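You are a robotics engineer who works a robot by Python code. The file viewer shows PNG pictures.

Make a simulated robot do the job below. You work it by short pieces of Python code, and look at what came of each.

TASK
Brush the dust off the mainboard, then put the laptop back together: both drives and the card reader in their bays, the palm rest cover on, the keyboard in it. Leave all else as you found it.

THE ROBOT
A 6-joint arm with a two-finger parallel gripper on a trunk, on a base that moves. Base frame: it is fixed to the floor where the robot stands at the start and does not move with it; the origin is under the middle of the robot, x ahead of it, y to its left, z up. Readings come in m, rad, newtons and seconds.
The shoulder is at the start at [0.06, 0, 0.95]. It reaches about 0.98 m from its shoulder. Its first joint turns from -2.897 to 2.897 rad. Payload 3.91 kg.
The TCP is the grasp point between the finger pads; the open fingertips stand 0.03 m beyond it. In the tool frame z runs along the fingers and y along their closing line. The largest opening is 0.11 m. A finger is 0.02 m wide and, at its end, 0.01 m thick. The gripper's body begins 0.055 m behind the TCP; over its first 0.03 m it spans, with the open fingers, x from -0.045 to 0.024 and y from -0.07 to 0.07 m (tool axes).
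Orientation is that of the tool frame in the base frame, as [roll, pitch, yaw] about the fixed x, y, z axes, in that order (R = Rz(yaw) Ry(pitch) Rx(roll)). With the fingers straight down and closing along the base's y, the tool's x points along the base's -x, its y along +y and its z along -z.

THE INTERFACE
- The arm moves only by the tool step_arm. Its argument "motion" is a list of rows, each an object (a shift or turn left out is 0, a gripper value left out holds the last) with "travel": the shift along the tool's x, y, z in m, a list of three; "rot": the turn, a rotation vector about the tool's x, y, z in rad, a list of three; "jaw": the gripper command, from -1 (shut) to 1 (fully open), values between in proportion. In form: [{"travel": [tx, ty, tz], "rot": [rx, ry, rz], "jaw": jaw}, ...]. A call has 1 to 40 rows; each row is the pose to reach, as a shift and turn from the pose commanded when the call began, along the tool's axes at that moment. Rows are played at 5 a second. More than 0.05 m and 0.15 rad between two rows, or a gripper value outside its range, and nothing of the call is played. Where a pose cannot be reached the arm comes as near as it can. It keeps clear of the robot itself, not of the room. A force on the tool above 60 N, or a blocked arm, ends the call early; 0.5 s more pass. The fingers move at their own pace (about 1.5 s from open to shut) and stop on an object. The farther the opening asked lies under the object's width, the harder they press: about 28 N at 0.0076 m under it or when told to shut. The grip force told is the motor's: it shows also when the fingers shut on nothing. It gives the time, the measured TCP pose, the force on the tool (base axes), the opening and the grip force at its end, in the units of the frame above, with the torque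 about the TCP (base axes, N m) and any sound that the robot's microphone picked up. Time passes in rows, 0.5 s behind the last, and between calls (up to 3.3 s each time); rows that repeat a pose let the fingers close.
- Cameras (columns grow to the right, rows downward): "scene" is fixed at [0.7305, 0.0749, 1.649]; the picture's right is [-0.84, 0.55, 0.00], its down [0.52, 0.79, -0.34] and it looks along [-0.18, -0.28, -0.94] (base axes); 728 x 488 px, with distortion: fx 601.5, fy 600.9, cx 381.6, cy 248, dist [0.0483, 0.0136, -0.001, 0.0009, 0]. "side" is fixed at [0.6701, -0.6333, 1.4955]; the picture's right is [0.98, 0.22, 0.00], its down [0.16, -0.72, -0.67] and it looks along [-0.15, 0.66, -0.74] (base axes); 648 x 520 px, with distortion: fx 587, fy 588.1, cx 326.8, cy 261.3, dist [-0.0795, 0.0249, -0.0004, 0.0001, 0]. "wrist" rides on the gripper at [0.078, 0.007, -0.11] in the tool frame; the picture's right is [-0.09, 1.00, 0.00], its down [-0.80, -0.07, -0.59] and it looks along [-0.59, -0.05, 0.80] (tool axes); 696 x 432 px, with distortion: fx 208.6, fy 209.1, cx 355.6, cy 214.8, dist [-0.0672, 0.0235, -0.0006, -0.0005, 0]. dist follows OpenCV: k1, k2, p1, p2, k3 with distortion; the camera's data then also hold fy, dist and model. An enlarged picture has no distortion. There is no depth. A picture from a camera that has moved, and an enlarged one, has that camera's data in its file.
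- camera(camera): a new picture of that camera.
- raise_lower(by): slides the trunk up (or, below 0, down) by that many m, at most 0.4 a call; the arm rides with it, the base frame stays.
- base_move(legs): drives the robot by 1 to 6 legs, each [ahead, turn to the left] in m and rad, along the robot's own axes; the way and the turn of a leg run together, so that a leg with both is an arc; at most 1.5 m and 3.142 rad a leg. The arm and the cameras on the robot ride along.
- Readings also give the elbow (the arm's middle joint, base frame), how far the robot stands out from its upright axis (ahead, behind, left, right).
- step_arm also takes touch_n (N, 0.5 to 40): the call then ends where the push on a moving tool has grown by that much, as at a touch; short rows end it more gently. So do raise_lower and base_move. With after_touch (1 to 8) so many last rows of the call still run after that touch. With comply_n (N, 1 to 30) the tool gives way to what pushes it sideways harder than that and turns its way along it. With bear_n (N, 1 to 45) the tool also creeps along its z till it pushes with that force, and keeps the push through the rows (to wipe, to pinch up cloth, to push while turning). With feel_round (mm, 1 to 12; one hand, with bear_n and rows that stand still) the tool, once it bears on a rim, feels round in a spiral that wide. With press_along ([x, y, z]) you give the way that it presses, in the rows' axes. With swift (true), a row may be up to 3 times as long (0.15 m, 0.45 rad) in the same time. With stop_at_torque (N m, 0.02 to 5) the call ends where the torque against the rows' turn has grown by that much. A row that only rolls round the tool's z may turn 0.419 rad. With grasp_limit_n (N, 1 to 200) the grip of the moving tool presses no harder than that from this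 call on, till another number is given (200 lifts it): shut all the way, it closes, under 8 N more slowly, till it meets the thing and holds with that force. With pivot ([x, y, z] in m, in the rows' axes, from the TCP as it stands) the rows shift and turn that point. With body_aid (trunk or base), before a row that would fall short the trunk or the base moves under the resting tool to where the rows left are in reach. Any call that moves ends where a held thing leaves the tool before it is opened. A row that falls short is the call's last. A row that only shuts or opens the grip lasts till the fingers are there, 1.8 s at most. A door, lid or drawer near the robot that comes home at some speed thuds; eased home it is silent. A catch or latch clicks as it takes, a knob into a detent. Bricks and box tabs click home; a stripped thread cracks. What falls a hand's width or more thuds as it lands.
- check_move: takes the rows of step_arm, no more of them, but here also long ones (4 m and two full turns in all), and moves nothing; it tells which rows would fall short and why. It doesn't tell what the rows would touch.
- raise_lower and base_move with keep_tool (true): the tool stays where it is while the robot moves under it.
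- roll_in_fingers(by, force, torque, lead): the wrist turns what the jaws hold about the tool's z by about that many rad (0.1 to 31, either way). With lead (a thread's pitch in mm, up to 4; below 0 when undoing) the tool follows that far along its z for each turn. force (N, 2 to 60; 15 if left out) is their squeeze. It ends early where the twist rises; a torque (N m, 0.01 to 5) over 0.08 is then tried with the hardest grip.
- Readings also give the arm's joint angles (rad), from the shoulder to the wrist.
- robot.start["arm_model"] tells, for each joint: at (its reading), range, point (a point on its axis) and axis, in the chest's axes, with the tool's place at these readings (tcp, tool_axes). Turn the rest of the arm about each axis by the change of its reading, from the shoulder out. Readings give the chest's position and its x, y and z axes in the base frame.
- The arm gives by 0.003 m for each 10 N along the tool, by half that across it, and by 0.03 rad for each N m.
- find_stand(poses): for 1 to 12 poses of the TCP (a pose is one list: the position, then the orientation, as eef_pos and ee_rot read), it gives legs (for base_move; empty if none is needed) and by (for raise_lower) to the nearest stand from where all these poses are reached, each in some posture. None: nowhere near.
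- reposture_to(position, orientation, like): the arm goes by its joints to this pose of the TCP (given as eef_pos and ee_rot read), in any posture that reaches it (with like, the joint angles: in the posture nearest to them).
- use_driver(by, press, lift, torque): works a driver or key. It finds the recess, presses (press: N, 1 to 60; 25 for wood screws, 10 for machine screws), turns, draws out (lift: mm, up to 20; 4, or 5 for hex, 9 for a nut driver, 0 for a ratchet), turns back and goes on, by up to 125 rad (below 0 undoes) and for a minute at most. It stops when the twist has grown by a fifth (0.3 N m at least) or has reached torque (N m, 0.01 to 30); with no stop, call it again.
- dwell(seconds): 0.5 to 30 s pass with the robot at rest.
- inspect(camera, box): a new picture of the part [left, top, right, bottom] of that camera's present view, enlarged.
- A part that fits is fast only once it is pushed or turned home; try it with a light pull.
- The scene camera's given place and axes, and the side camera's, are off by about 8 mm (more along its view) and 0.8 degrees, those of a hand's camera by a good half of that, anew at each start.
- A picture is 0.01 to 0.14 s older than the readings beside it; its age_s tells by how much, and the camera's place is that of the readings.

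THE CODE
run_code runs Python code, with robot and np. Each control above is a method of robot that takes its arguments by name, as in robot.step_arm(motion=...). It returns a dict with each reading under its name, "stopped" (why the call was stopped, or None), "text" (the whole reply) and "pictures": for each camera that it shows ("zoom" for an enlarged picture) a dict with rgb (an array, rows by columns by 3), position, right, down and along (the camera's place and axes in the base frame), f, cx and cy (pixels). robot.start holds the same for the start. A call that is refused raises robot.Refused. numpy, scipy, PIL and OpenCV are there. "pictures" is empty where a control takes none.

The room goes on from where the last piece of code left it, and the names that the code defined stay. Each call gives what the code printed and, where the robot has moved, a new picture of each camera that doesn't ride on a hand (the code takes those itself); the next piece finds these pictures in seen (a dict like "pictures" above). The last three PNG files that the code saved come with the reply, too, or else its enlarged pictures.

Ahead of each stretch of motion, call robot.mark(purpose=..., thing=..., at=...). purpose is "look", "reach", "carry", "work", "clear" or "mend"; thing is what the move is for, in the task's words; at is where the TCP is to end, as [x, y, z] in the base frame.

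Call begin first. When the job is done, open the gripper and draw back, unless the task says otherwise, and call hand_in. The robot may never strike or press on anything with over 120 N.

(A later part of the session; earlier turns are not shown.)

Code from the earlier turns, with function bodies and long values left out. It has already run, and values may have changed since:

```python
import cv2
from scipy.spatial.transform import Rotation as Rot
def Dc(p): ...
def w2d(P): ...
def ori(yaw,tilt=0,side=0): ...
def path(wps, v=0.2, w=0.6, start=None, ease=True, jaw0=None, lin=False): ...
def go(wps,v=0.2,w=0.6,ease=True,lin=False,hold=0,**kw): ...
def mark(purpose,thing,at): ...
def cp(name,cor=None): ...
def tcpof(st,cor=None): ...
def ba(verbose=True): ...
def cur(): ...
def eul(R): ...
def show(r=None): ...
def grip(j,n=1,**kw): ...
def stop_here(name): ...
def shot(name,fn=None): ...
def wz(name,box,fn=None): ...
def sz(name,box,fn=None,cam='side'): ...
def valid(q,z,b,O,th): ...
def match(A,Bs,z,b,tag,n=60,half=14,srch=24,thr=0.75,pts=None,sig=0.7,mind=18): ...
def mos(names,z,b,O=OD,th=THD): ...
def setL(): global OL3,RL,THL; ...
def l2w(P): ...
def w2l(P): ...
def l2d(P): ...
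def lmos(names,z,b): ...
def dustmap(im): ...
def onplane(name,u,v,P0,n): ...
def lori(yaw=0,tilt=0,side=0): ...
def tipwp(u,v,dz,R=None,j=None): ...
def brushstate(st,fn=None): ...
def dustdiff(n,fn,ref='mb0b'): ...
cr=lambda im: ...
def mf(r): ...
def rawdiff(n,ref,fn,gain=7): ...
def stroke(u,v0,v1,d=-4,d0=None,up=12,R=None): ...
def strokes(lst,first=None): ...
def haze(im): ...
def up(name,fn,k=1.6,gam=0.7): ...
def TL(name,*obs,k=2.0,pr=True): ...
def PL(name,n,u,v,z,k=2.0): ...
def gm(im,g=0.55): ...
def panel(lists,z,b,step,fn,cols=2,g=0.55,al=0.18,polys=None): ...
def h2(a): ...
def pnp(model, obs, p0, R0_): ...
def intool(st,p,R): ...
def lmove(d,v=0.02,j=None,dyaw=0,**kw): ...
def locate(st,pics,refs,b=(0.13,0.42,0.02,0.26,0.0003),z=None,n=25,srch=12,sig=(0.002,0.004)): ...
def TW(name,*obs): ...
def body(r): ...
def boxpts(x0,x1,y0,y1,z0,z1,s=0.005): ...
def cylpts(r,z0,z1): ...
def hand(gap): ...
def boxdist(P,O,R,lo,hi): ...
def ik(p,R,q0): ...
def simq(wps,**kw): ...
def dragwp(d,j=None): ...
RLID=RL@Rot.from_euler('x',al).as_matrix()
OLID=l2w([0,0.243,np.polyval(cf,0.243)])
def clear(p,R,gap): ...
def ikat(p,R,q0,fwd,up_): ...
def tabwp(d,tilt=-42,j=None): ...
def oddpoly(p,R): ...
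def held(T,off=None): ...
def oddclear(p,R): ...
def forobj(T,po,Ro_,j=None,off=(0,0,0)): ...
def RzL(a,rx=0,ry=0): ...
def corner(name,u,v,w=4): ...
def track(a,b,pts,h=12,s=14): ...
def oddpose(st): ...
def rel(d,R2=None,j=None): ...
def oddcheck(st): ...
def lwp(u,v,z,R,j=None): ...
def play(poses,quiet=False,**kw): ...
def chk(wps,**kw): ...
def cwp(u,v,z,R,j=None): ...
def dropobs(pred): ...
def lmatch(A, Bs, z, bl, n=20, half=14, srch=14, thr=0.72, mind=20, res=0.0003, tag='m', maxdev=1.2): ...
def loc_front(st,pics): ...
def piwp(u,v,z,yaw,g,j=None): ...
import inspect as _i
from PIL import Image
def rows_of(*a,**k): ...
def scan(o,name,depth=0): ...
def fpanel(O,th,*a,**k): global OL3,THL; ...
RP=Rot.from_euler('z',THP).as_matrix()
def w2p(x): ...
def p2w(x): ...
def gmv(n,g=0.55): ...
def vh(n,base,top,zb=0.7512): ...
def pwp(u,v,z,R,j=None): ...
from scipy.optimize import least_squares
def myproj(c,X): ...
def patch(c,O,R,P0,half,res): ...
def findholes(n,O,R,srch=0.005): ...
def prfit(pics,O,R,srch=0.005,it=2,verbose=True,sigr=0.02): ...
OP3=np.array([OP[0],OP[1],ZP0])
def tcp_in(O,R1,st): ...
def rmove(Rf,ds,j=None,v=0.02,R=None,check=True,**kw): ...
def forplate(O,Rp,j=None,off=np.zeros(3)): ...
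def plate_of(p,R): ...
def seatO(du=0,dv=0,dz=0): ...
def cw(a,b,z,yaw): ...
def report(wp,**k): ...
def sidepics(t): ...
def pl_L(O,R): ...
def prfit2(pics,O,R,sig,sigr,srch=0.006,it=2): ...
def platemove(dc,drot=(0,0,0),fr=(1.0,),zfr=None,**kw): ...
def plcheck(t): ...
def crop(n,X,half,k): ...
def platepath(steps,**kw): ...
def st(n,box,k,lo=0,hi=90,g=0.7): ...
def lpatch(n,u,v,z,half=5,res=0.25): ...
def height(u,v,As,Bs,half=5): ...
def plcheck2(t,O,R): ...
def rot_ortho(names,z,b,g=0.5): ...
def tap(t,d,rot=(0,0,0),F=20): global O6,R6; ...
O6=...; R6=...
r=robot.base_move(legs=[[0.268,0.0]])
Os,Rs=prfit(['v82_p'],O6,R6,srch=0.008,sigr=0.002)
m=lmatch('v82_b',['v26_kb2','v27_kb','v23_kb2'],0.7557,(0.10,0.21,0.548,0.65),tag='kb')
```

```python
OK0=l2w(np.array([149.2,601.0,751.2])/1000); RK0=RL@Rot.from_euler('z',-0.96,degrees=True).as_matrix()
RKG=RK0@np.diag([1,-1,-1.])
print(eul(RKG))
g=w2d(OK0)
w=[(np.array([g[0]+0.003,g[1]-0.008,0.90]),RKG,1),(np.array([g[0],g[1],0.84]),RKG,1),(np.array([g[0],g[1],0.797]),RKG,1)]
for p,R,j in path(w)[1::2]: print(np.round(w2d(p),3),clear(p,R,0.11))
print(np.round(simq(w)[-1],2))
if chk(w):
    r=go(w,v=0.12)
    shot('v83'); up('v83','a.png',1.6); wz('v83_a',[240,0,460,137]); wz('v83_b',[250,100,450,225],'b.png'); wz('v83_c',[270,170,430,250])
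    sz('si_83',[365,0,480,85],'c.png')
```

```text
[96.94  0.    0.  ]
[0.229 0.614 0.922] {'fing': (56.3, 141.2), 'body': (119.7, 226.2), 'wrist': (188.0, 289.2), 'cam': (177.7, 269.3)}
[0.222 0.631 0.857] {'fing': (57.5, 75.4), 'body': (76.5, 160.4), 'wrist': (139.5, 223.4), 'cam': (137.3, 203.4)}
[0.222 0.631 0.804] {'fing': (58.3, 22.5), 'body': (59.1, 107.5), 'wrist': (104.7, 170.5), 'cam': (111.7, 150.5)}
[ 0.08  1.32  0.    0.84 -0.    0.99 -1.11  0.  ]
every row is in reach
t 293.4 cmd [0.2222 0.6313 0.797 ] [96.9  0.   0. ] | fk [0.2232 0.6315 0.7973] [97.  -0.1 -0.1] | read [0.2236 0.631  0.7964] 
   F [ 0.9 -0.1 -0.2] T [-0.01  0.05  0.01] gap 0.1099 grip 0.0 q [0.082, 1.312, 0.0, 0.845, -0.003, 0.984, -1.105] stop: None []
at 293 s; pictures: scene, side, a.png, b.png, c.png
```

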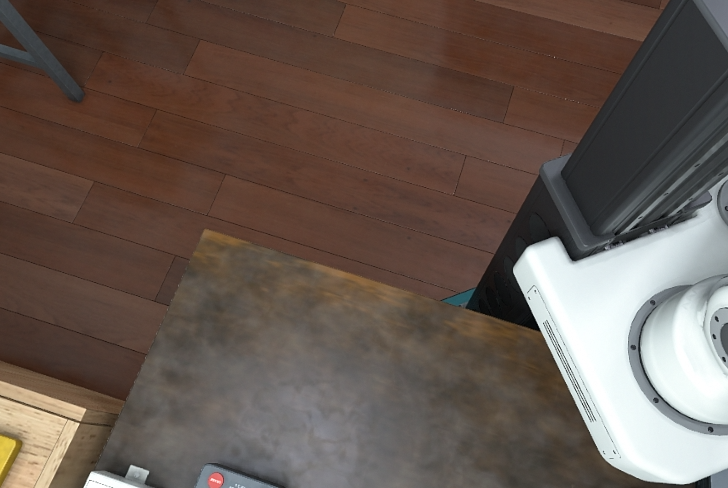

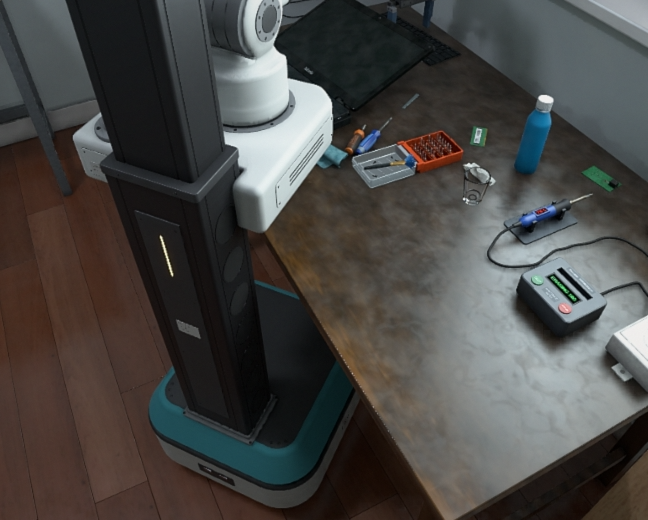

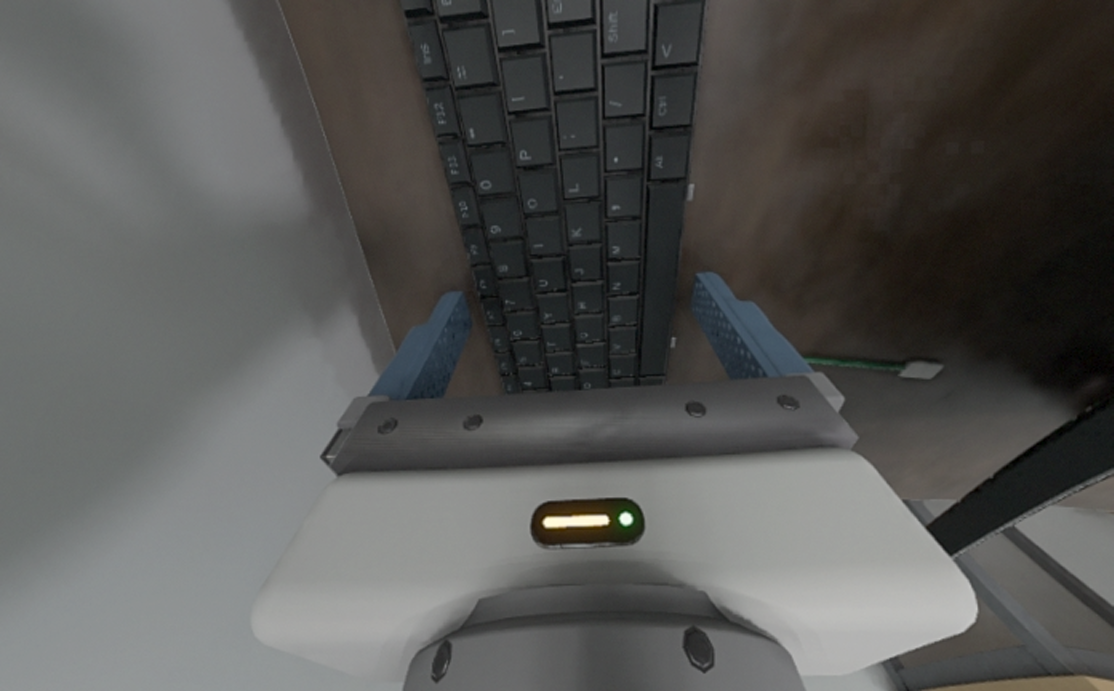

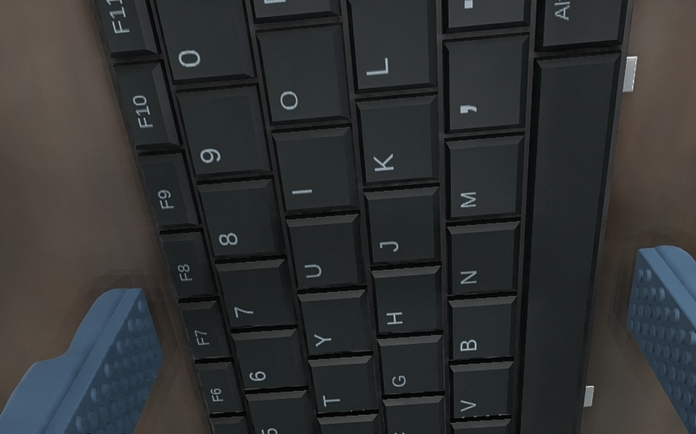

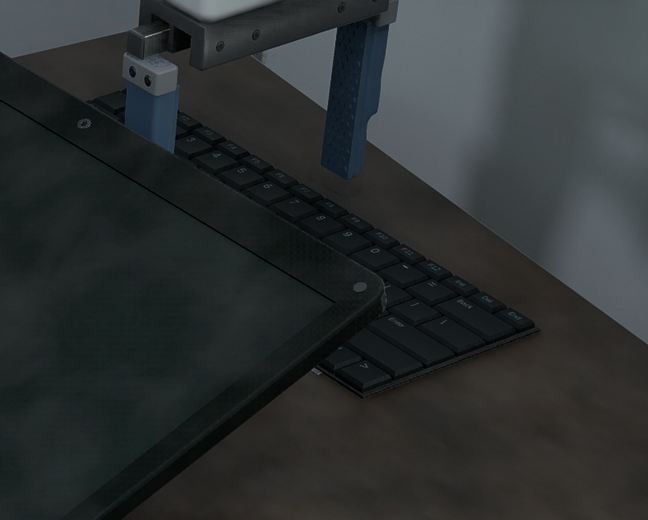

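```python
ZK=0.0045
lets=[(18,641,'')]
LET=[(27,639),(46.5,638.5),(66.5,638.5),(86,638),(106,637.5),(125.5,637),(145.5,637),(165.5,636.5),(185,636),(205,636),(224.5,637),(244.5,636),(267,635.5),
 (36.5,620),(56,619.5),(76,619),(95.5,619),(115.5,618.5),(135.5,618),(155,617.5),(175,617.3),(194.7,617),(214.5,617),(234,616.5),(254,616),(273.5,615.5),
 (41,601),(61,600.5),(80.5,600),(100.5,600),(120,599.5),(140,599),(159.5,598.7),(179.5,598.4),(199,598),(261.5,598),
 (50.5,582),(70.5,581.5),(90,581),(110,581),(130,580.5),(149.5,580),(169,580),(189,579.5),(209,579),(228.5,579),(251,579),
 (33,564),(73,563.3),(206.5,561),(226,560.5),(243,560),(263,559.3),(282.5,559),
 (93.5,650.3),(112,650),(130.5,649.7),(149,649.3),(168,649),(186,648.7),(205.5,648.3),(224,648),(242.5,647.7),(261,647.3)]
KP=[np.array([*(RK0.T@(l2w(np.array([u,v,755.7])/1000)-OK0))[:2],ZK]) for u,v in LET]
def kref(pics,O,R):
    out={}
    for i,P0 in enumerate(KP):
        for n in pics:
            im,g=patch(cp(n),O,R,P0,0.0042,0.00014)
            if im is not None: out[i]=im; break
    return out
KREF=kref(['v82_a','v82_b','v82_c','v82_d'],OK0,RK0); print(len(KREF))
def findlet(n,O,R,srch):
    c=cp(n); out=[]; res=0.00014
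    for i,T in KREF.items():
        im,g=patch(c,O,R,KP[i],0.0042+srch,res)
        if im is None: continue
        s=cv2.matchTemplate(cv2.GaussianBlur(im,(0,0),1.0),T,cv2.TM_CCOEFF_NORMED); iy,ix=np.unravel_index(s.argmax(),s.shape)
        if s.max()<0.8 or min(ix,iy)<1 or ix>s.shape[1]-2 or iy>s.shape[0]-2: continue
        dx=0.5*(s[iy,ix-1]-s[iy,ix+1])/(s[iy,ix-1]-2*s[iy,ix]+s[iy,ix+1]); dy=0.5*(s[iy-1,ix]-s[iy+1,ix])/(s[iy-1,ix]-2*s[iy,ix]+s[iy+1,ix])
        d=np.array([g[0]+0.0042+(ix+dx)*res,g[0]+0.0042+(iy+dy)*res,0])
        out.append((i,n,myproj(c,O+R@(KP[i]+d))[0][0]))
    return out
def kfit(pics,O,R,srch=0.004,it=2,sigr=0.02,sigz=0.02):
    for _ in range(it):
        obs=sum([findlet(n,O,R,srch) for n in pics],[]); cs={n:cp(n) for n in pics}
        def f(x):
            Rn=Rot.from_rotvec(x[3:]).as_matrix()@R; On=O+x[:3]
            e=[(myproj(cs[n],On+Rn@KP[k])[0][0]-uv)/0.3 for k,n,uv in obs]
            return np.concatenate(e+[x[:3]/np.array([0.02,0.02,sigz]),x[3:]/sigr])
        s=least_squares(f,np.zeros(6),loss='soft_l1',x_scale=1e-3); x=s.x
        R=Rot.from_rotvec(x[3:]).as_matrix()@R; O=O+x[:3]; srch=0.0015
    print(len(obs),'obs med px',round(float(np.median(np.abs(s.fun[:-6])))*0.3,2))
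    return O,R
def kL(O,R): return np.round(w2l(O)*1000,2),np.round(Rot.from_matrix(RL.T@R).as_euler('xyz',degrees=True),2)
OK1,RK1=kfit(['v83_a','v83_b','v83_c'],OK0,RK0); print(kL(OK1,RK1),tcp_in(OK1,RK1,'v83'))
def kortho(names,O,R,z,b,fn,step=0.005,g=0.5):
    us=np.arange(b[0],b[1],b[4]); vs=np.arange(b[3],b[2],-b[4]); U,V=np.meshgrid(us,vs)
    X=O+np.stack([U.ravel(),V.ravel(),np.full(U.size,z)],1)@R.T; out=np.zeros(U.shape+(3,),np.uint8)
    for n in names:
        c=cp(n); px,zz=myproj(c,X); H,W=c['rgb'].shape[:2]
        ok=((zz>0)&(px[:,0]>=0)&(px[:,1]>=0)&(px[:,0]<W-1)&(px[:,1]<H-1)).reshape(U.shape)
        im=cv2.remap(c['rgb'],px[:,0].reshape(U.shape).astype(np.float32),px[:,1].reshape(U.shape).astype(np.float32),cv2.INTER_CUBIC); out[ok]=im[ok]
    out=(255*(out/255.)**g).astype(np.uint8); ov=out.copy()
    for u in np.arange(np.ceil(b[0]/step)*step,b[1],step):
        x=int(round((u-b[0])/b[4])); cv2.line(ov,(x,0),(x,out.shape[0]),(255,255,0),1); cv2.putText(out,'%d'%round(u*1000),(x+2,11),0,0.38,(255,255,0),1)
    for v in np.arange(np.ceil(b[2]/step)*step,b[3],step):
        y=int(round((b[3]-v)/b[4])); cv2.line(ov,(0,y),(out.shape[1],y),(255,255,0),1); cv2.putText(out,'%d'%round(v*1000),(2,y-2),0,0.38,(255,255,0),1)
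    out=cv2.addWeighted(out,0.82,ov,0.18,0)
    if fn: Image.fromarray(out).save(fn)
    return out
wz('v83_f',[400,60,470,130]); wz('v83_r',[255,60,325,130])
ims=[kortho(['v83_a','v83_b','v83_f','v83_r'],OK1,RK1,0.0015,bb,None,0.002) for bb in [(0.0,0.09,0.046,0.06,0.00006),(0.0,0.09,-0.06,-0.046,0.00006)]]
Image.fromarray(np.vstack(ims)).save('a.png')
sz('si_83k',[415,40,465,75]); Image.fromarray(gmv('si_83k',0.4)).save('b.png')
```

```text
64
57 obs med px 0.1
(array([149.39, 601.85, 752.01]), array([ 0.05,  0.03, -0.94])) (array([ 0.87, -0.75, 45.32]), array([ 0.04, -0.14,  0.03]))
at 293 s; pictures: a.png, b.png
```

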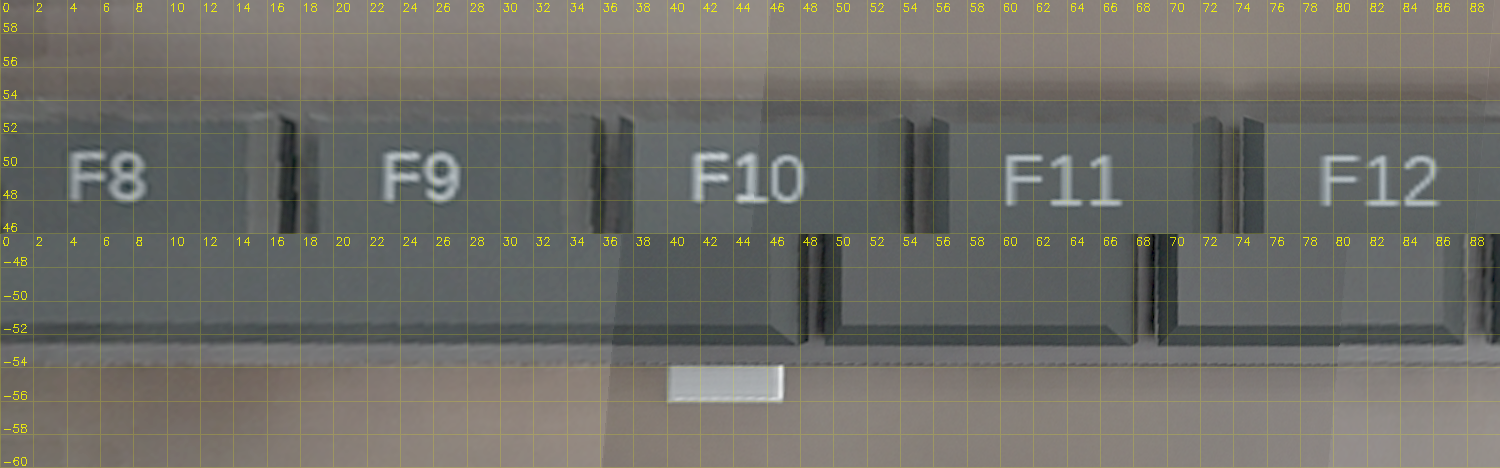

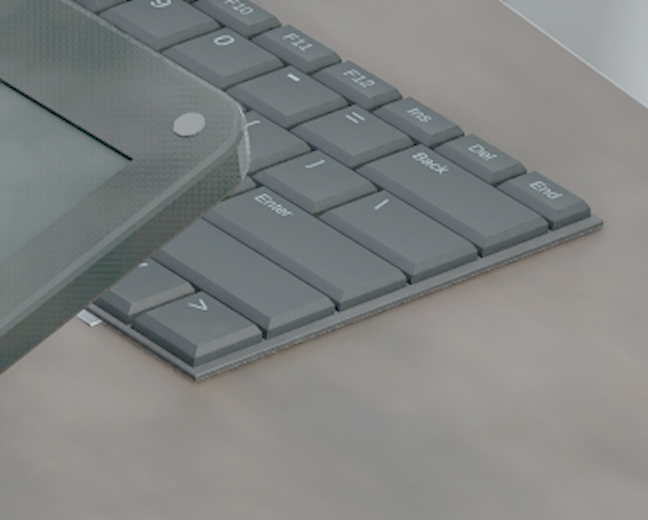

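```python
def ktip(O,R,x,y,z,tilt,j=None,off=np.zeros(3),yt=-0.05495):
    Rt=R@Rot.from_euler('x',tilt,degrees=True).as_matrix()@np.diag([1,-1,-1.])
    p=O+R@np.array([x,y,z])/1000-Rt@np.array([0,yt,0.0295])
    return (w2d(p-off),Rt,j)
def tips(O,R,st,gap=0.1099):
    p,Rt=tcpof(st)
    return [np.round(R.T@(p+Rt@np.array([0,s*gap/2,0.0295])-O)*1000,2) for s in(-1,1)]
RKf=RL@Rot.from_euler('z',-0.94,degrees=True).as_matrix()
off=tcpof('v83')[0]-cur()[0]; print(off*1000,tips(OK1,RK1,'v83'))
w=[ktip(OK1,RKf,0,57.3,7,-2.6,1,off),ktip(OK1,RKf,0,57.3,-3,-2.6,1,off)]
if chk(w):
    r=go(w,v=0.02,touch_n=3,lin=True)
    shot('v84'); wz('v84_a',[240,0,460,137]); wz('v84_b',[250,100,450,225],'b.png')
    OK2,RK2=kfit(['v84_a','v84_b'],OK1,RK1); print(kL(OK2,RK2),tcp_in(OK2,RK2,'v84'),tips(OK2,RK2,'v84'))
```

```text
[ 0.8154 -0.6925  0.3306] [array([ 0.91, 54.21, 15.86]), array([  0.97, -55.69,  15.79])]
every row is in reach
t 295.4 cmd [0.2221 0.6373 0.7833] [97.  -0.   2.5] | fk [0.2221 0.6373 0.7833] [97.  -0.   2.5] | read [0.2215 0.6371 0.7833] 
   F [0.3 0.2 0.9] T [ 0.04  0.   -0.01] gap 0.1099 grip 0.1 q [0.091, 1.396, 0.0, 0.703, 0.021, 1.082, -1.126] stop: stopped in row 7: the force on the tool changed by as much as was asked; the commanded pose now lies on the row's line, as far along as the tool got ["stopped in row 7: the force on the tool changed by as much as was asked; the commanded pose now lies on the row's line, as far along as the tool got"]
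33 obs med px 0.09
(array([149.93, 601.49, 751.56]), array([ 0.01, -0.07, -0.93])) (array([-0.03,  5.45, 31.75]), array([-2.51,  0.03,  0.02])) [array([-0.07, 59.05, -0.12]), array([ -0.02, -50.74,   4.68])]
at 295 s; pictures: scene, side, b.png
```

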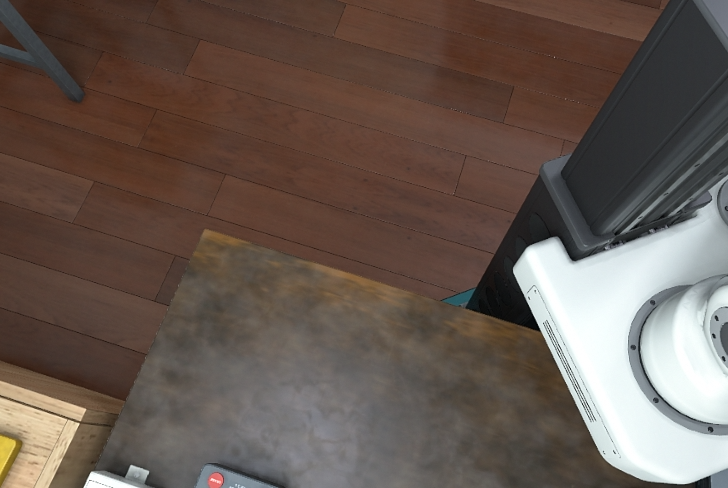

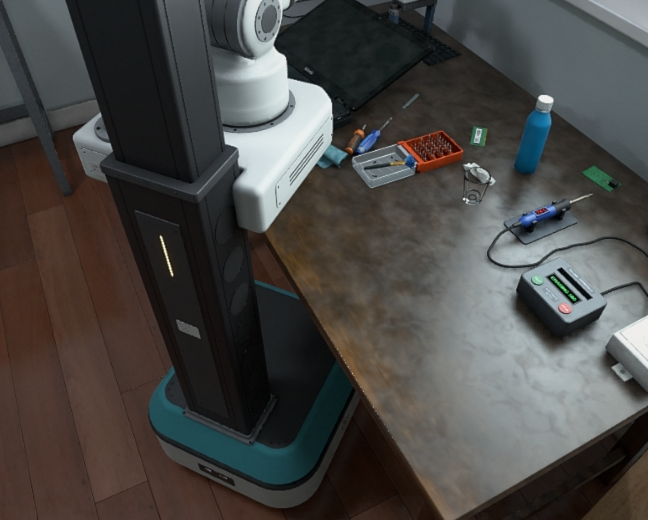

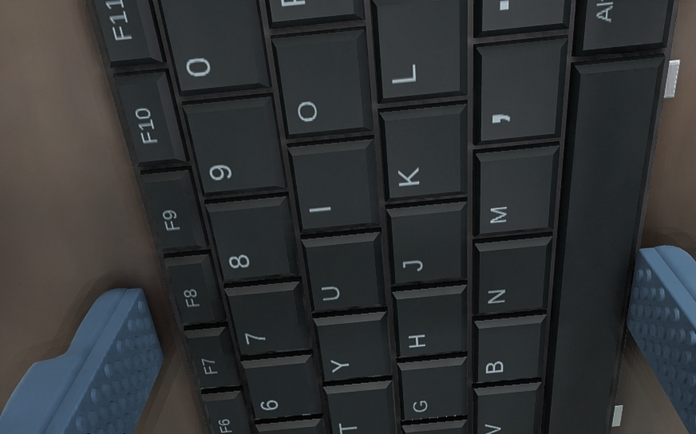

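```python
off=tcpof('v84')[0]-cur()[0]
OKf=OK2.copy()
w=[ktip(OKf,RKf,0,56.5,-0.4,-3.0,1,off),ktip(OKf,RKf,0,51.8,-0.7,-3.0,1,off),ktip(OKf,RKf,0,51.5,-0.9,-1.5,1,off),ktip(OKf,RKf,0,51.5,-1.3,0.1,1,off)]
if chk(w):
    r=go(w,v=0.01,w=0.08,touch_n=12,lin=True)
    shot('v85'); wz('v85_a',[240,0,460,137]); wz('v85_b',[250,100,450,225],'b.png')
    OK2,RK2=kfit(['v85_a','v85_b'],OK2,RK2); print(kL(OK2,RK2),tcp_in(OK2,RK2,'v85'),tips(OK2,RK2,'v85'))
```

```text
every row is in reach
t 297.8 cmd [0.2233 0.6284 0.7797] [97.   0.  -0.1] | fk [0.223  0.6265 0.7797] [97.   0.1  0. ] | read [0.2229 0.6267 0.7802] 
   F [-1.1  3.   2.4] T [0.04 0.   0.02] gap 0.1099 grip 0.1 q [0.079, 1.333, 0.0, 0.853, 0.002, 0.955, -1.105] stop: None []
numpy/_core/fromnumeric.py:3860: RuntimeWarning: Mean of empty slice.
  return _methods._mean(a, axis=axis, dtype=dtype,
numpy/_core/_methods.py:144: RuntimeWarning: invalid value encountered in scalar divide
  ret = ret.dtype.type(ret / rcount)
0 obs med px nan
(array([149.93, 601.49, 751.56]), array([ 0.01, -0.07, -0.93])) (array([-0.46, -5.37, 28.12]), array([-0.02,  0.17,  0.03])) [array([-0.58, 49.57, -1.4 ]), array([ -0.52, -60.33,  -1.36])]
at 298 s; pictures: scene, side, b.png
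```

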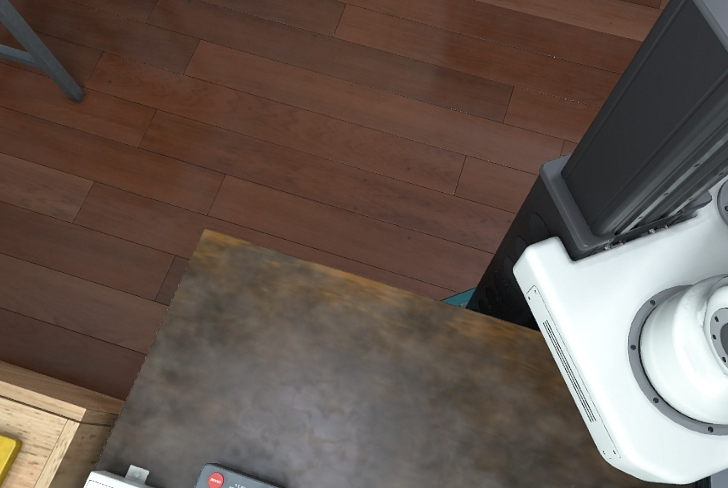

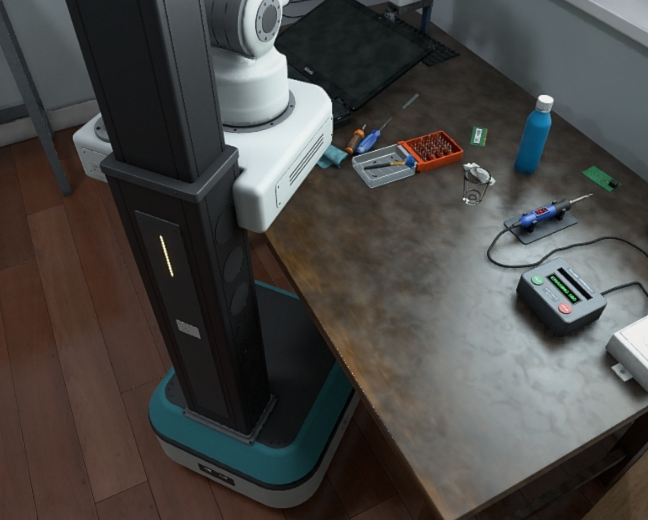

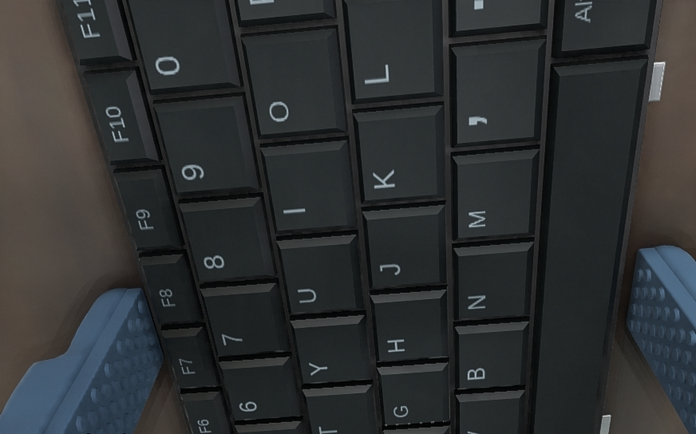

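```python
OK2,RK2=kfit(['v85_a','v85_b'],OK2+RKf@np.array([0,-0.004,-0.001]),RK2,srch=0.005); print(kL(OK2,RK2),tcp_in(OK2,RK2,'v85'),tips(OK2,RK2,'v85'))
wz('v85_f',[400,145,470,215]); wz('v85_r',[260,155,330,225])
Image.fromarray(np.hstack([gmv('v85_r',0.5),gmv('v85_f',0.5)])).save('a.png')
```

```text
34 obs med px 0.1
(array([150.44, 596.91, 750.73]), array([-0.03, -0.09, -0.85])) (array([-1.03, -0.82, 28.95]), array([ 0.02,  0.2 , -0.05])) [array([-1.08, 54.14, -0.54]), array([ -1.18, -55.76,  -0.57])]
at 298 s; pictures: a.png
```

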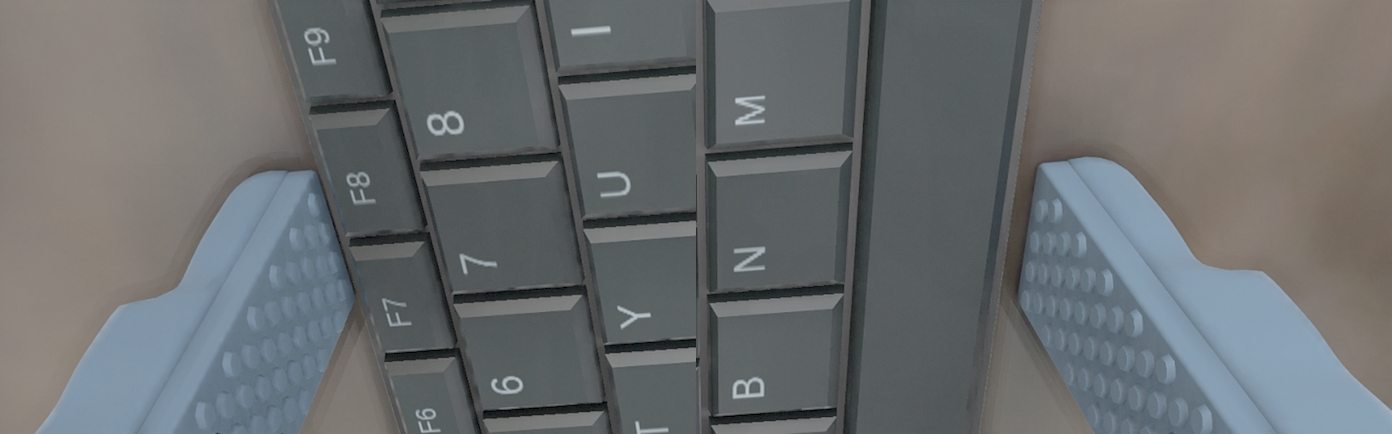

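```python
r=grip(-1)
gap=r['finger_gap']
if 0.104<gap<0.109:
    mark('carry','keyboard',l2d(np.array([0.1925,0.149,0.812])))
    r=rmove(RL,[(0,0,17)],v=0.03)
    shot('v86'); wz('v86_a',[240,0,460,137]); wz('v86_b',[250,100,450,225],'b.png'); sz('si_86',[365,0,480,85],'c.png')
    OK3,RK3=kfit(['v86_a','v86_b'],OK2+RKf@np.array([0,-0.001,0.016]),RK2,srch=0.005); print(kL(OK3,RK3),tcp_in(OK3,RK3,'v86'),tips(OK3,RK3,'v86',r['finger_gap']))
```

```text
t 298.7 cmd [0.2233 0.6284 0.7797] [97.   0.  -0.1] | fk [0.2229 0.6266 0.78  ] [96.9  0.1  0. ] | read [0.2229 0.6266 0.7802] 
   F [-0.2  0.7  4.4] T [ 0.09 -0.02 -0.04] gap 0.1074 grip 28.0 q [0.079, 1.333, 0.0, 0.852, 0.002, 0.956, -1.103] stop: None ['mean force: [0.38, -0.05, 3.13]']
every row is in reach
t 300.3 cmd [0.2233 0.6284 0.7967] [97.   0.  -0.1] | fk [0.222  0.6279 0.7971] [96.9  0.1 -0.1] | read [0.2221 0.6274 0.7971] 
   F [-0.4  0.2 -1.5] T [0.04 0.02 0.01] gap 0.1074 grip 28.0 q [0.079, 1.302, 0.0, 0.867, 0.002, 0.97, -1.103] stop: None []
33 obs med px 0.12
(array([149.59, 597.45, 768.14]), array([ 0.02,  0.01, -0.98])) (array([-1.05,  0.16, 28.96]), array([ 0.06,  0.13, -0.03])) [array([-1.09, 53.89, -0.48]), array([ -1.15, -53.51,  -0.6 ])]
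at 300 s; pictures: scene, side, b.png, c.png
```

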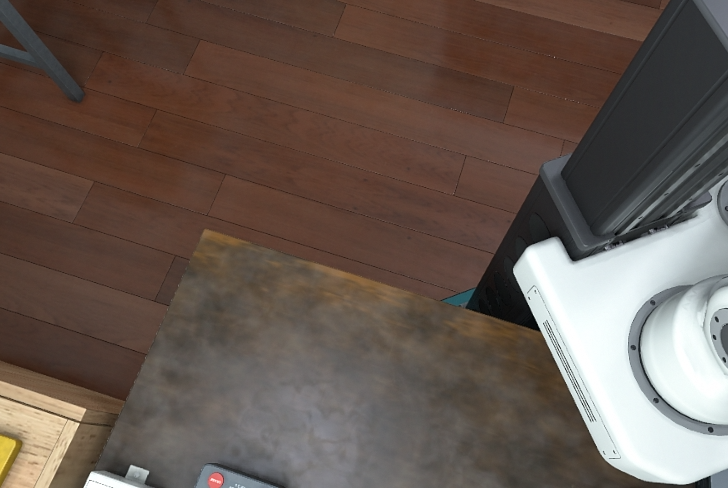

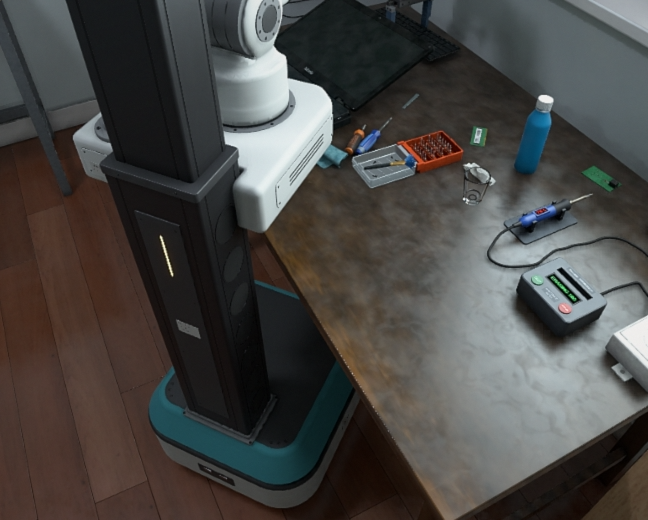

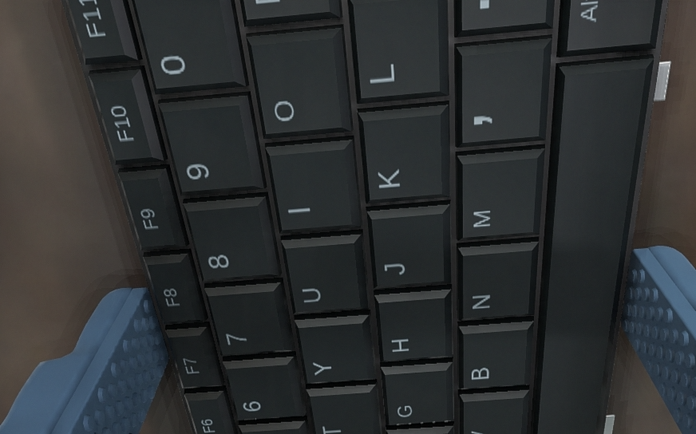

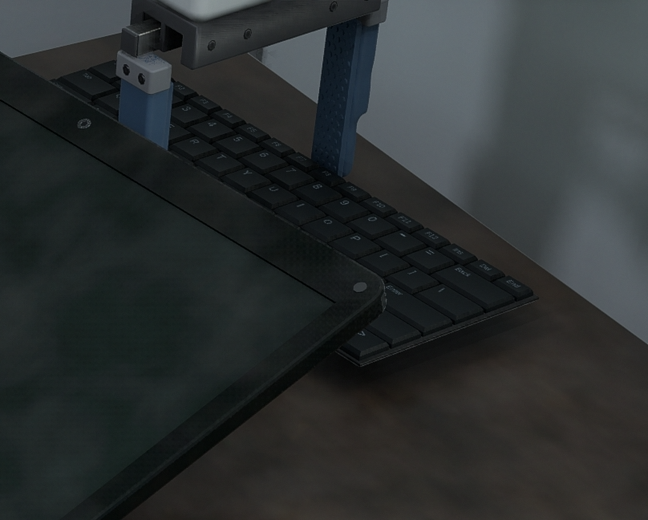

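```python
p,R=tcpof('v86'); TKp=RK3.T@(p-OK3); TKR=RK3.T@R
c0=w2d(cur()[0]); Rk=cur()[1]
w=[(c0+np.array([0,0,0.09]),Rk,None),(c0+np.array([0.002,-0.012,0.128]),Rk,None),(c0+np.array([0.004,-0.04,0.143]),ori(97.3),None)]
if chk(w):
    r=go(w,v=0.14)
    if r['stopped'] is None and abs(r['finger_gap']-0.1074)<0.001:
        r=robot.base_move(legs=[[-0.268,0.0]]); body(r)
        shot('v87'); up('v87','a.png',1.6); wz('v87_a',[240,0,460,137]); wz('v87_b',[250,100,450,225]); wz('v87_p',[460,60,640,240])
        def kb_of(p,R):
            Rk=R@TKR.T; return p-Rk@TKp,Rk
        OK4,RK4=kfit(['v87_a','v87_b'],*kb_of(*tcpof('v87'))); print(kL(OK4,RK4),tcp_in(OK4,RK4,'v87'))
        Os,Rs=prfit(['v87_p'],O6,R6,srch=0.012,sigr=0.002); print('cover seen from here',pl_L(Os,Rs))
```

```text
every row is in reach
t 302.4 cmd [0.2273 0.5884 0.9397] [97.3  0.   0. ] | fk [0.2251 0.5862 0.9381] [97.   0.1  0.1] | read [0.2246 0.5868 0.9386] 
   F [ 0.5 -0.3 -1. ] T [-0.03 -0.02 -0.01] gap 0.1074 grip 28.2 q [0.049, 0.972, 0.0, 1.147, 0.002, 1.023, -1.075] stop: None []
t 304.8 cmd [0.393  0.3729 0.9377] [97.1  0.1  0.1] | fk [0.393  0.3729 0.9377] [97.1  0.1  0.1] | read [0.3929 0.3725 0.9386] 
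   F [-0.1  0.1 -1.2] T [-0.01 -0.01  0.01] gap 0.1074 grip 27.8 q [0.051, 0.974, 0.0, 1.145, 0.002, 1.023, -1.075] stop: None []
   base D [ 0.83  -0.234] heading 38.5 chest [0.2892, -0.1533, 1.1099] [-0.535, 0.075]
29 obs med px 0.09
(array([283.93, 321.33, 908.7 ]), array([-0.06, -0.09, -0.82])) (array([-1.05,  0.19, 28.96]), array([-0.03,  0.15, -0.02]))
12 obs rms px 0.09
cover seen from here (array([191.83, 116.2 , 772.  ]), array([ 0.54, -0.12, -0.21]))
at 305 s; pictures: scene, side, a.png
```

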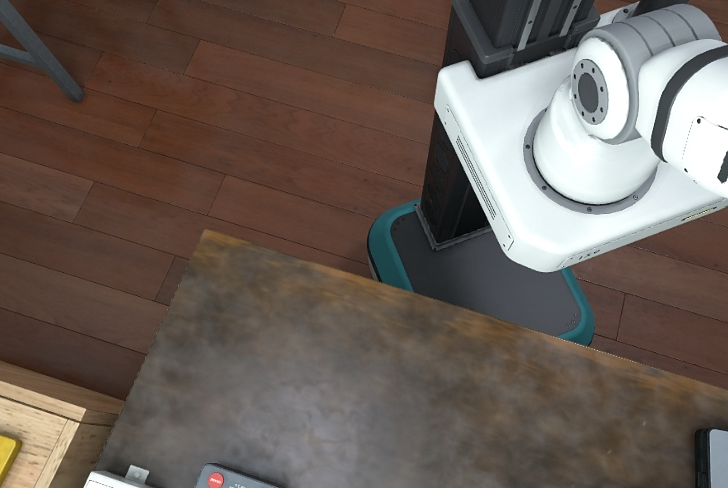

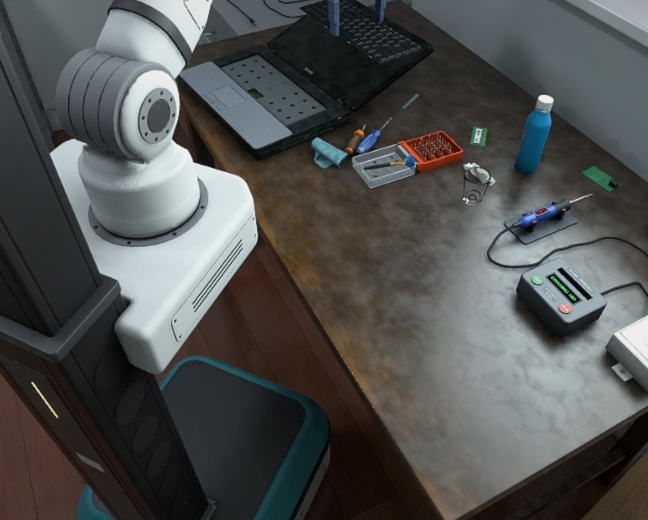

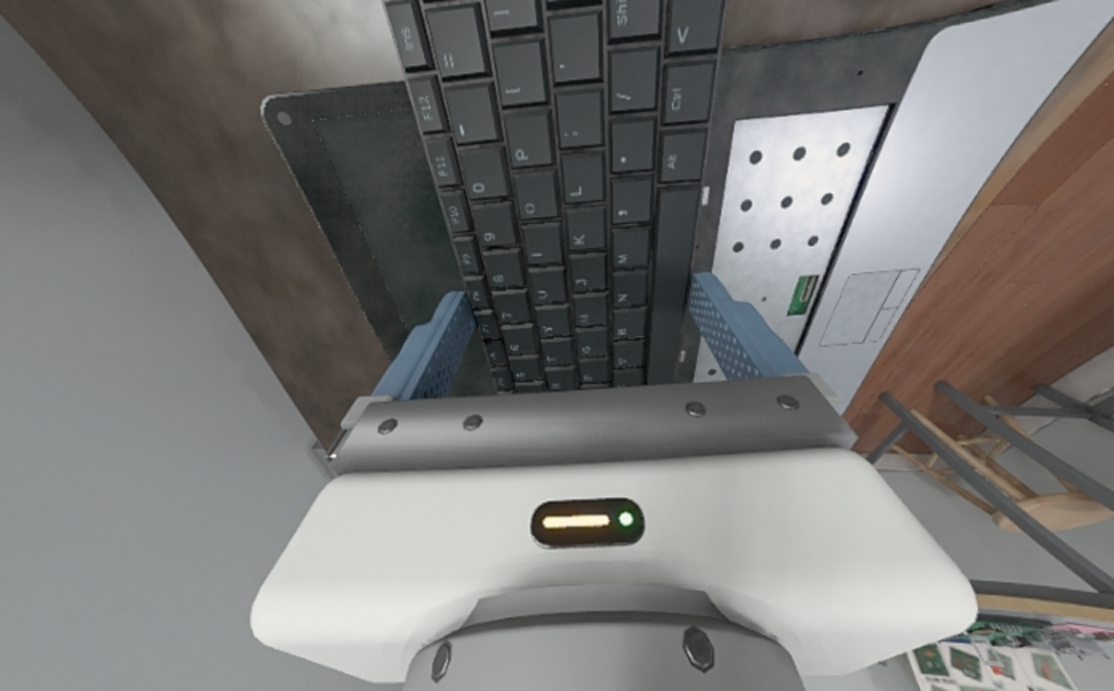

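```python
ims=[kortho(['sc_p1','sc_pa','sc_pb','sc_p2'],OP3,RP,0.0078,bb,None,0.002,g=0.55) for bb in [(0.034,0.058,0.204,0.22,0.00006),(0.327,0.351,0.204,0.22,0.00006),(0.034,0.058,0.097,0.113,0.00006),(0.327,0.351,0.097,0.113,0.00006)]]
ims=[i[:266,:400] for i in ims]
Oa,Ra=prfit(['v70','v70_a','v70_c','v70_d'],O6+RL@np.array([-0.002,0,0]),R6)
ims2=[kortho(['v70_a'],Oa,Ra,0.0078,bb,None,0.002,g=0.55)[:266,:400] for bb in [(0.24,0.264,0.204,0.22,0.00006),(0.24,0.264,0.097,0.113,0.00006)]]
Image.fromarray(np.vstack([np.hstack([ims[0],ims[1],ims2[0]]),np.hstack([ims[2],ims[3],ims2[1]])])).resize((1800,798),Image.BICUBIC).save('a.png')
Ob,Rb=prfit(['v60','v60_a','v60_c','v60_d'],OP3,RP)
TPF=[np.array([u/1000,v/1000,0.0078]) for u,v in [(213,82),(213.5,35.5),(213,20),(172.5,35.5),(172.5,19.5),(132,82),(131.5,35.5),(132,20),(252.5,230),(132.5,230),(362.5,230),(362.5,136),(22.5,230),(22.5,136)]]
TREF={}
for i,P0 in enumerate(TPF):
    im,g=patch(cp('v60_a'),Ob,Rb,P0,0.0042,0.00014) if i<8 else (None,None)
    if im is None: im,g=patch(cp('sc_p1'),OP3,RP,P0,0.0042,0.00014)
    if im is not None: TREF[i]=im
print(list(TREF))
def cfit(pics,O,R,srch=0.004,it=2,sigr=0.002,sigz=0.001):
    global KREF,KP
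    s=(KREF,KP); KREF,KP=TREF,TPF
    try:
        C=np.array([0.1925,0.126,0]); KP=[p-C for p in TPF]
        On,Rn=kfit(pics,O+R@C,R,srch,it,sigr,sigz); return On-Rn@C,Rn
    finally: KREF,KP=s
Oc,Rc_=cfit(['v70_a','v70_c'],Oa,Ra); print(pl_L(Oa,Ra),pl_L(Oc,Rc_))
kortho(['v60_a'],Ob,Rb,0.0078,(0.12,0.23,0.005,0.11,0.00015),'b.png')
```

```text
21 obs rms px 0.17
26 obs rms px 0.22
[0, 1, 2, 3, 4, 5, 6, 7, 8, 9, 10, 11, 12, 13]
3 obs med px 0.01
(array([190.54, 116.19, 772.87]), array([ 0.71, -0.26, -0.18])) (array([190.6 , 115.9 , 773.13]), array([ 0.7 , -0.28, -0.17]))
at 305 s; pictures: a.png, b.png
```

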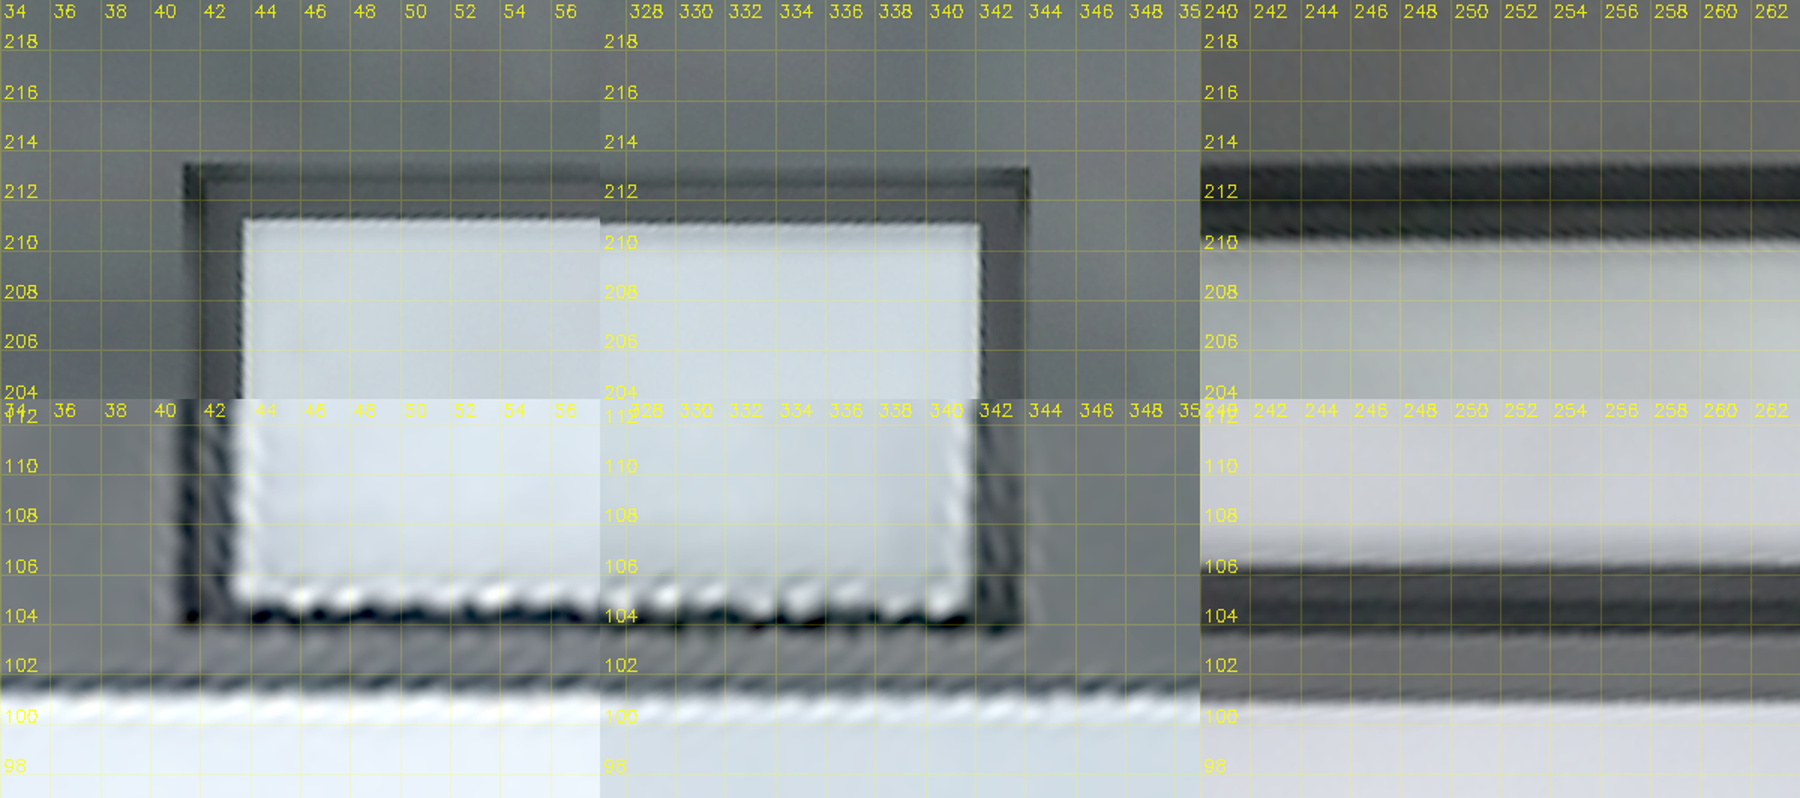

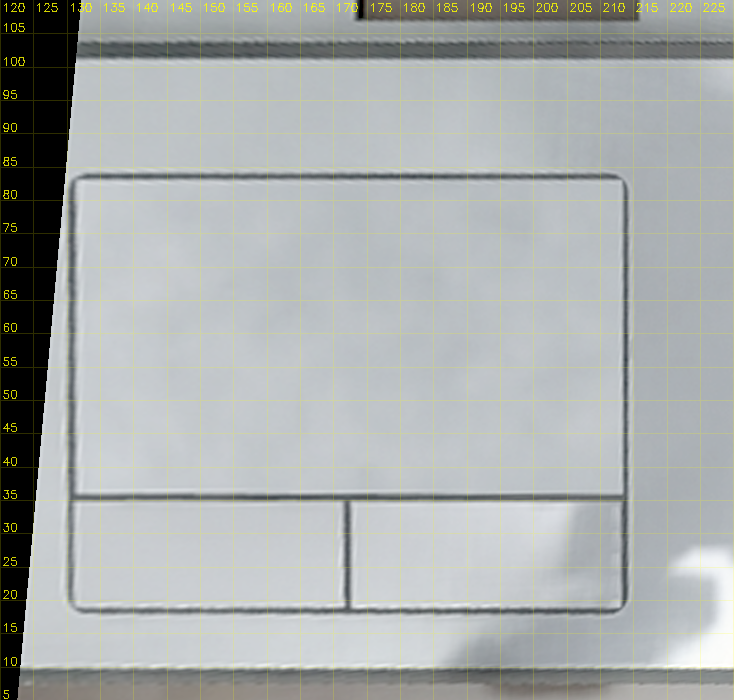

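```python
ims=[kortho(['v82_d','v82_c','v82_b','v82_a'],OK0,RK0,0.001,bb,None,0.002,g=0.45)[:333,:400] for bb in [(-0.158,-0.134,0.04,0.06,0.00006),(0.134,0.158,0.04,0.06,0.00006),(-0.158,-0.134,-0.06,-0.04,0.00006),(0.134,0.158,-0.06,-0.04,0.00006)]]
Image.fromarray(np.vstack([np.hstack(ims[:2]),np.hstack(ims[2:])])).save('a.png')
def forkb(Oc,Rc,du,dv,dz,off=np.zeros(3),rot=(0,0,0)):
    Rk=Rc@Rot.from_euler('xyz',rot,degrees=True).as_matrix()
    O=Oc+Rc@np.array([192.3+du,158.45+dv,8.35+dz])/1000
    return (w2d(O+Rk@TKp-off),Rk@TKR,None)
Ocv=O6+RL@np.array([-1.2,0.0,-0.6])/1000
we=forkb(Ocv,R6,0,0,11)
w=[(np.array([0.365,0.30,0.915]),ori(97.5),None),(we[0]+np.array([0.006,0.008,0.03]),we[1],None),we]
KB=boxpts(-0.15,0.15,-0.056,0.054,-0.0006,0.0045,0.01)
for p,R,j in path(w,v=0.15):
    O,Rk=kb_of(p,R); X=O+KB@Rk.T; Xl=(X-OLID)@RLID; m=(Xl[:,0]>-0.02)&(Xl[:,0]<0.40)&(Xl[:,1]>-0.01)&(Xl[:,1]<0.26)
    print(np.round(w2l(O)*1000), round(Xl[m,2].min(),3) if m.any() else None)
def kcheck(t):
    global Ocv,Rcv,OK4,RK4
    shot('v'+t); wz('v%s_a'%t,[240,0,460,137]); wz('v%s_b'%t,[250,100,450,225]); wz('v%s_t'%t,[400,110,600,235]); wz('v%s_r'%t,[170,60,330,160])
    OK4,RK4=kfit(['v%s_a'%t,'v%s_b'%t],*kb_of(*tcpof('v'+t))); print('in hand',tcp_in(OK4,RK4,'v'+t))
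    Ocv,Rcv=cfit(['v%s_t'%t,'v%s_r'%t],Ocv,R6,srch=0.005); print('cover',pl_L(Ocv,Rcv))
    print('kb in tray',np.round(Rcv.T@(OK4-Ocv)*1000-np.array([192.3,158.45,8.35]),2),np.round(Rot.from_matrix(Rcv.T@RK4).as_euler('xyz',degrees=True),2))
    sz('si_%s_k'%t,[275,80,345,136],'c.png'); sz('si_%s_l'%t,[205,42,275,98])
    Image.fromarray(np.hstack([gmv('si_%s_l'%t,0.5),gmv('si_%s_k'%t,0.5)])).save('c.png')
    up('v'+t,'b.png',1.6)
if chk(w):
    r=go(w,v=0.15); kcheck('88')
```

```text
[281. 317. 908.] 0.071
[273. 303. 904.] 0.073
[261. 280. 897.] 0.074
[248. 257. 888.] 0.073
[236. 232. 877.] 0.072
[224. 206. 865.] 0.07
[213. 182. 850.] 0.065
[203. 163. 833.] 0.056
[196. 153. 814.] None
[192. 149. 798.] None
[191. 148. 792.] None
every row is in reach
t 307.5 cmd [0.325  0.1886 0.8212] [97.7  0.1 -0.7] | fk [0.3237 0.1888 0.8213] [97.6  0.2 -0.7] | read [0.3248 0.1881 0.82  ] 
   F [ 0.3 -0.5 -0.7] T [0.02 0.01 0.  ] gap 0.1074 grip 28.2 q [-0.227, 0.972, 0.0, 1.545, -0.01, 0.614, -0.798] stop: None []
31 obs med px 0.11
in hand (array([-1.06,  0.15, 28.97]), array([ 0.07,  0.12, -0.04]))
6 obs med px 0.17
cover (array([190.88, 115.74, 773.58]), array([ 0.57, -0.06, -0.1 ]))
kb in tray [-0.77  0.88 10.07] [ 0.02  0.12 -0.13]
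at 308 s; pictures: scene, side, a.png, c.png, b.png
```

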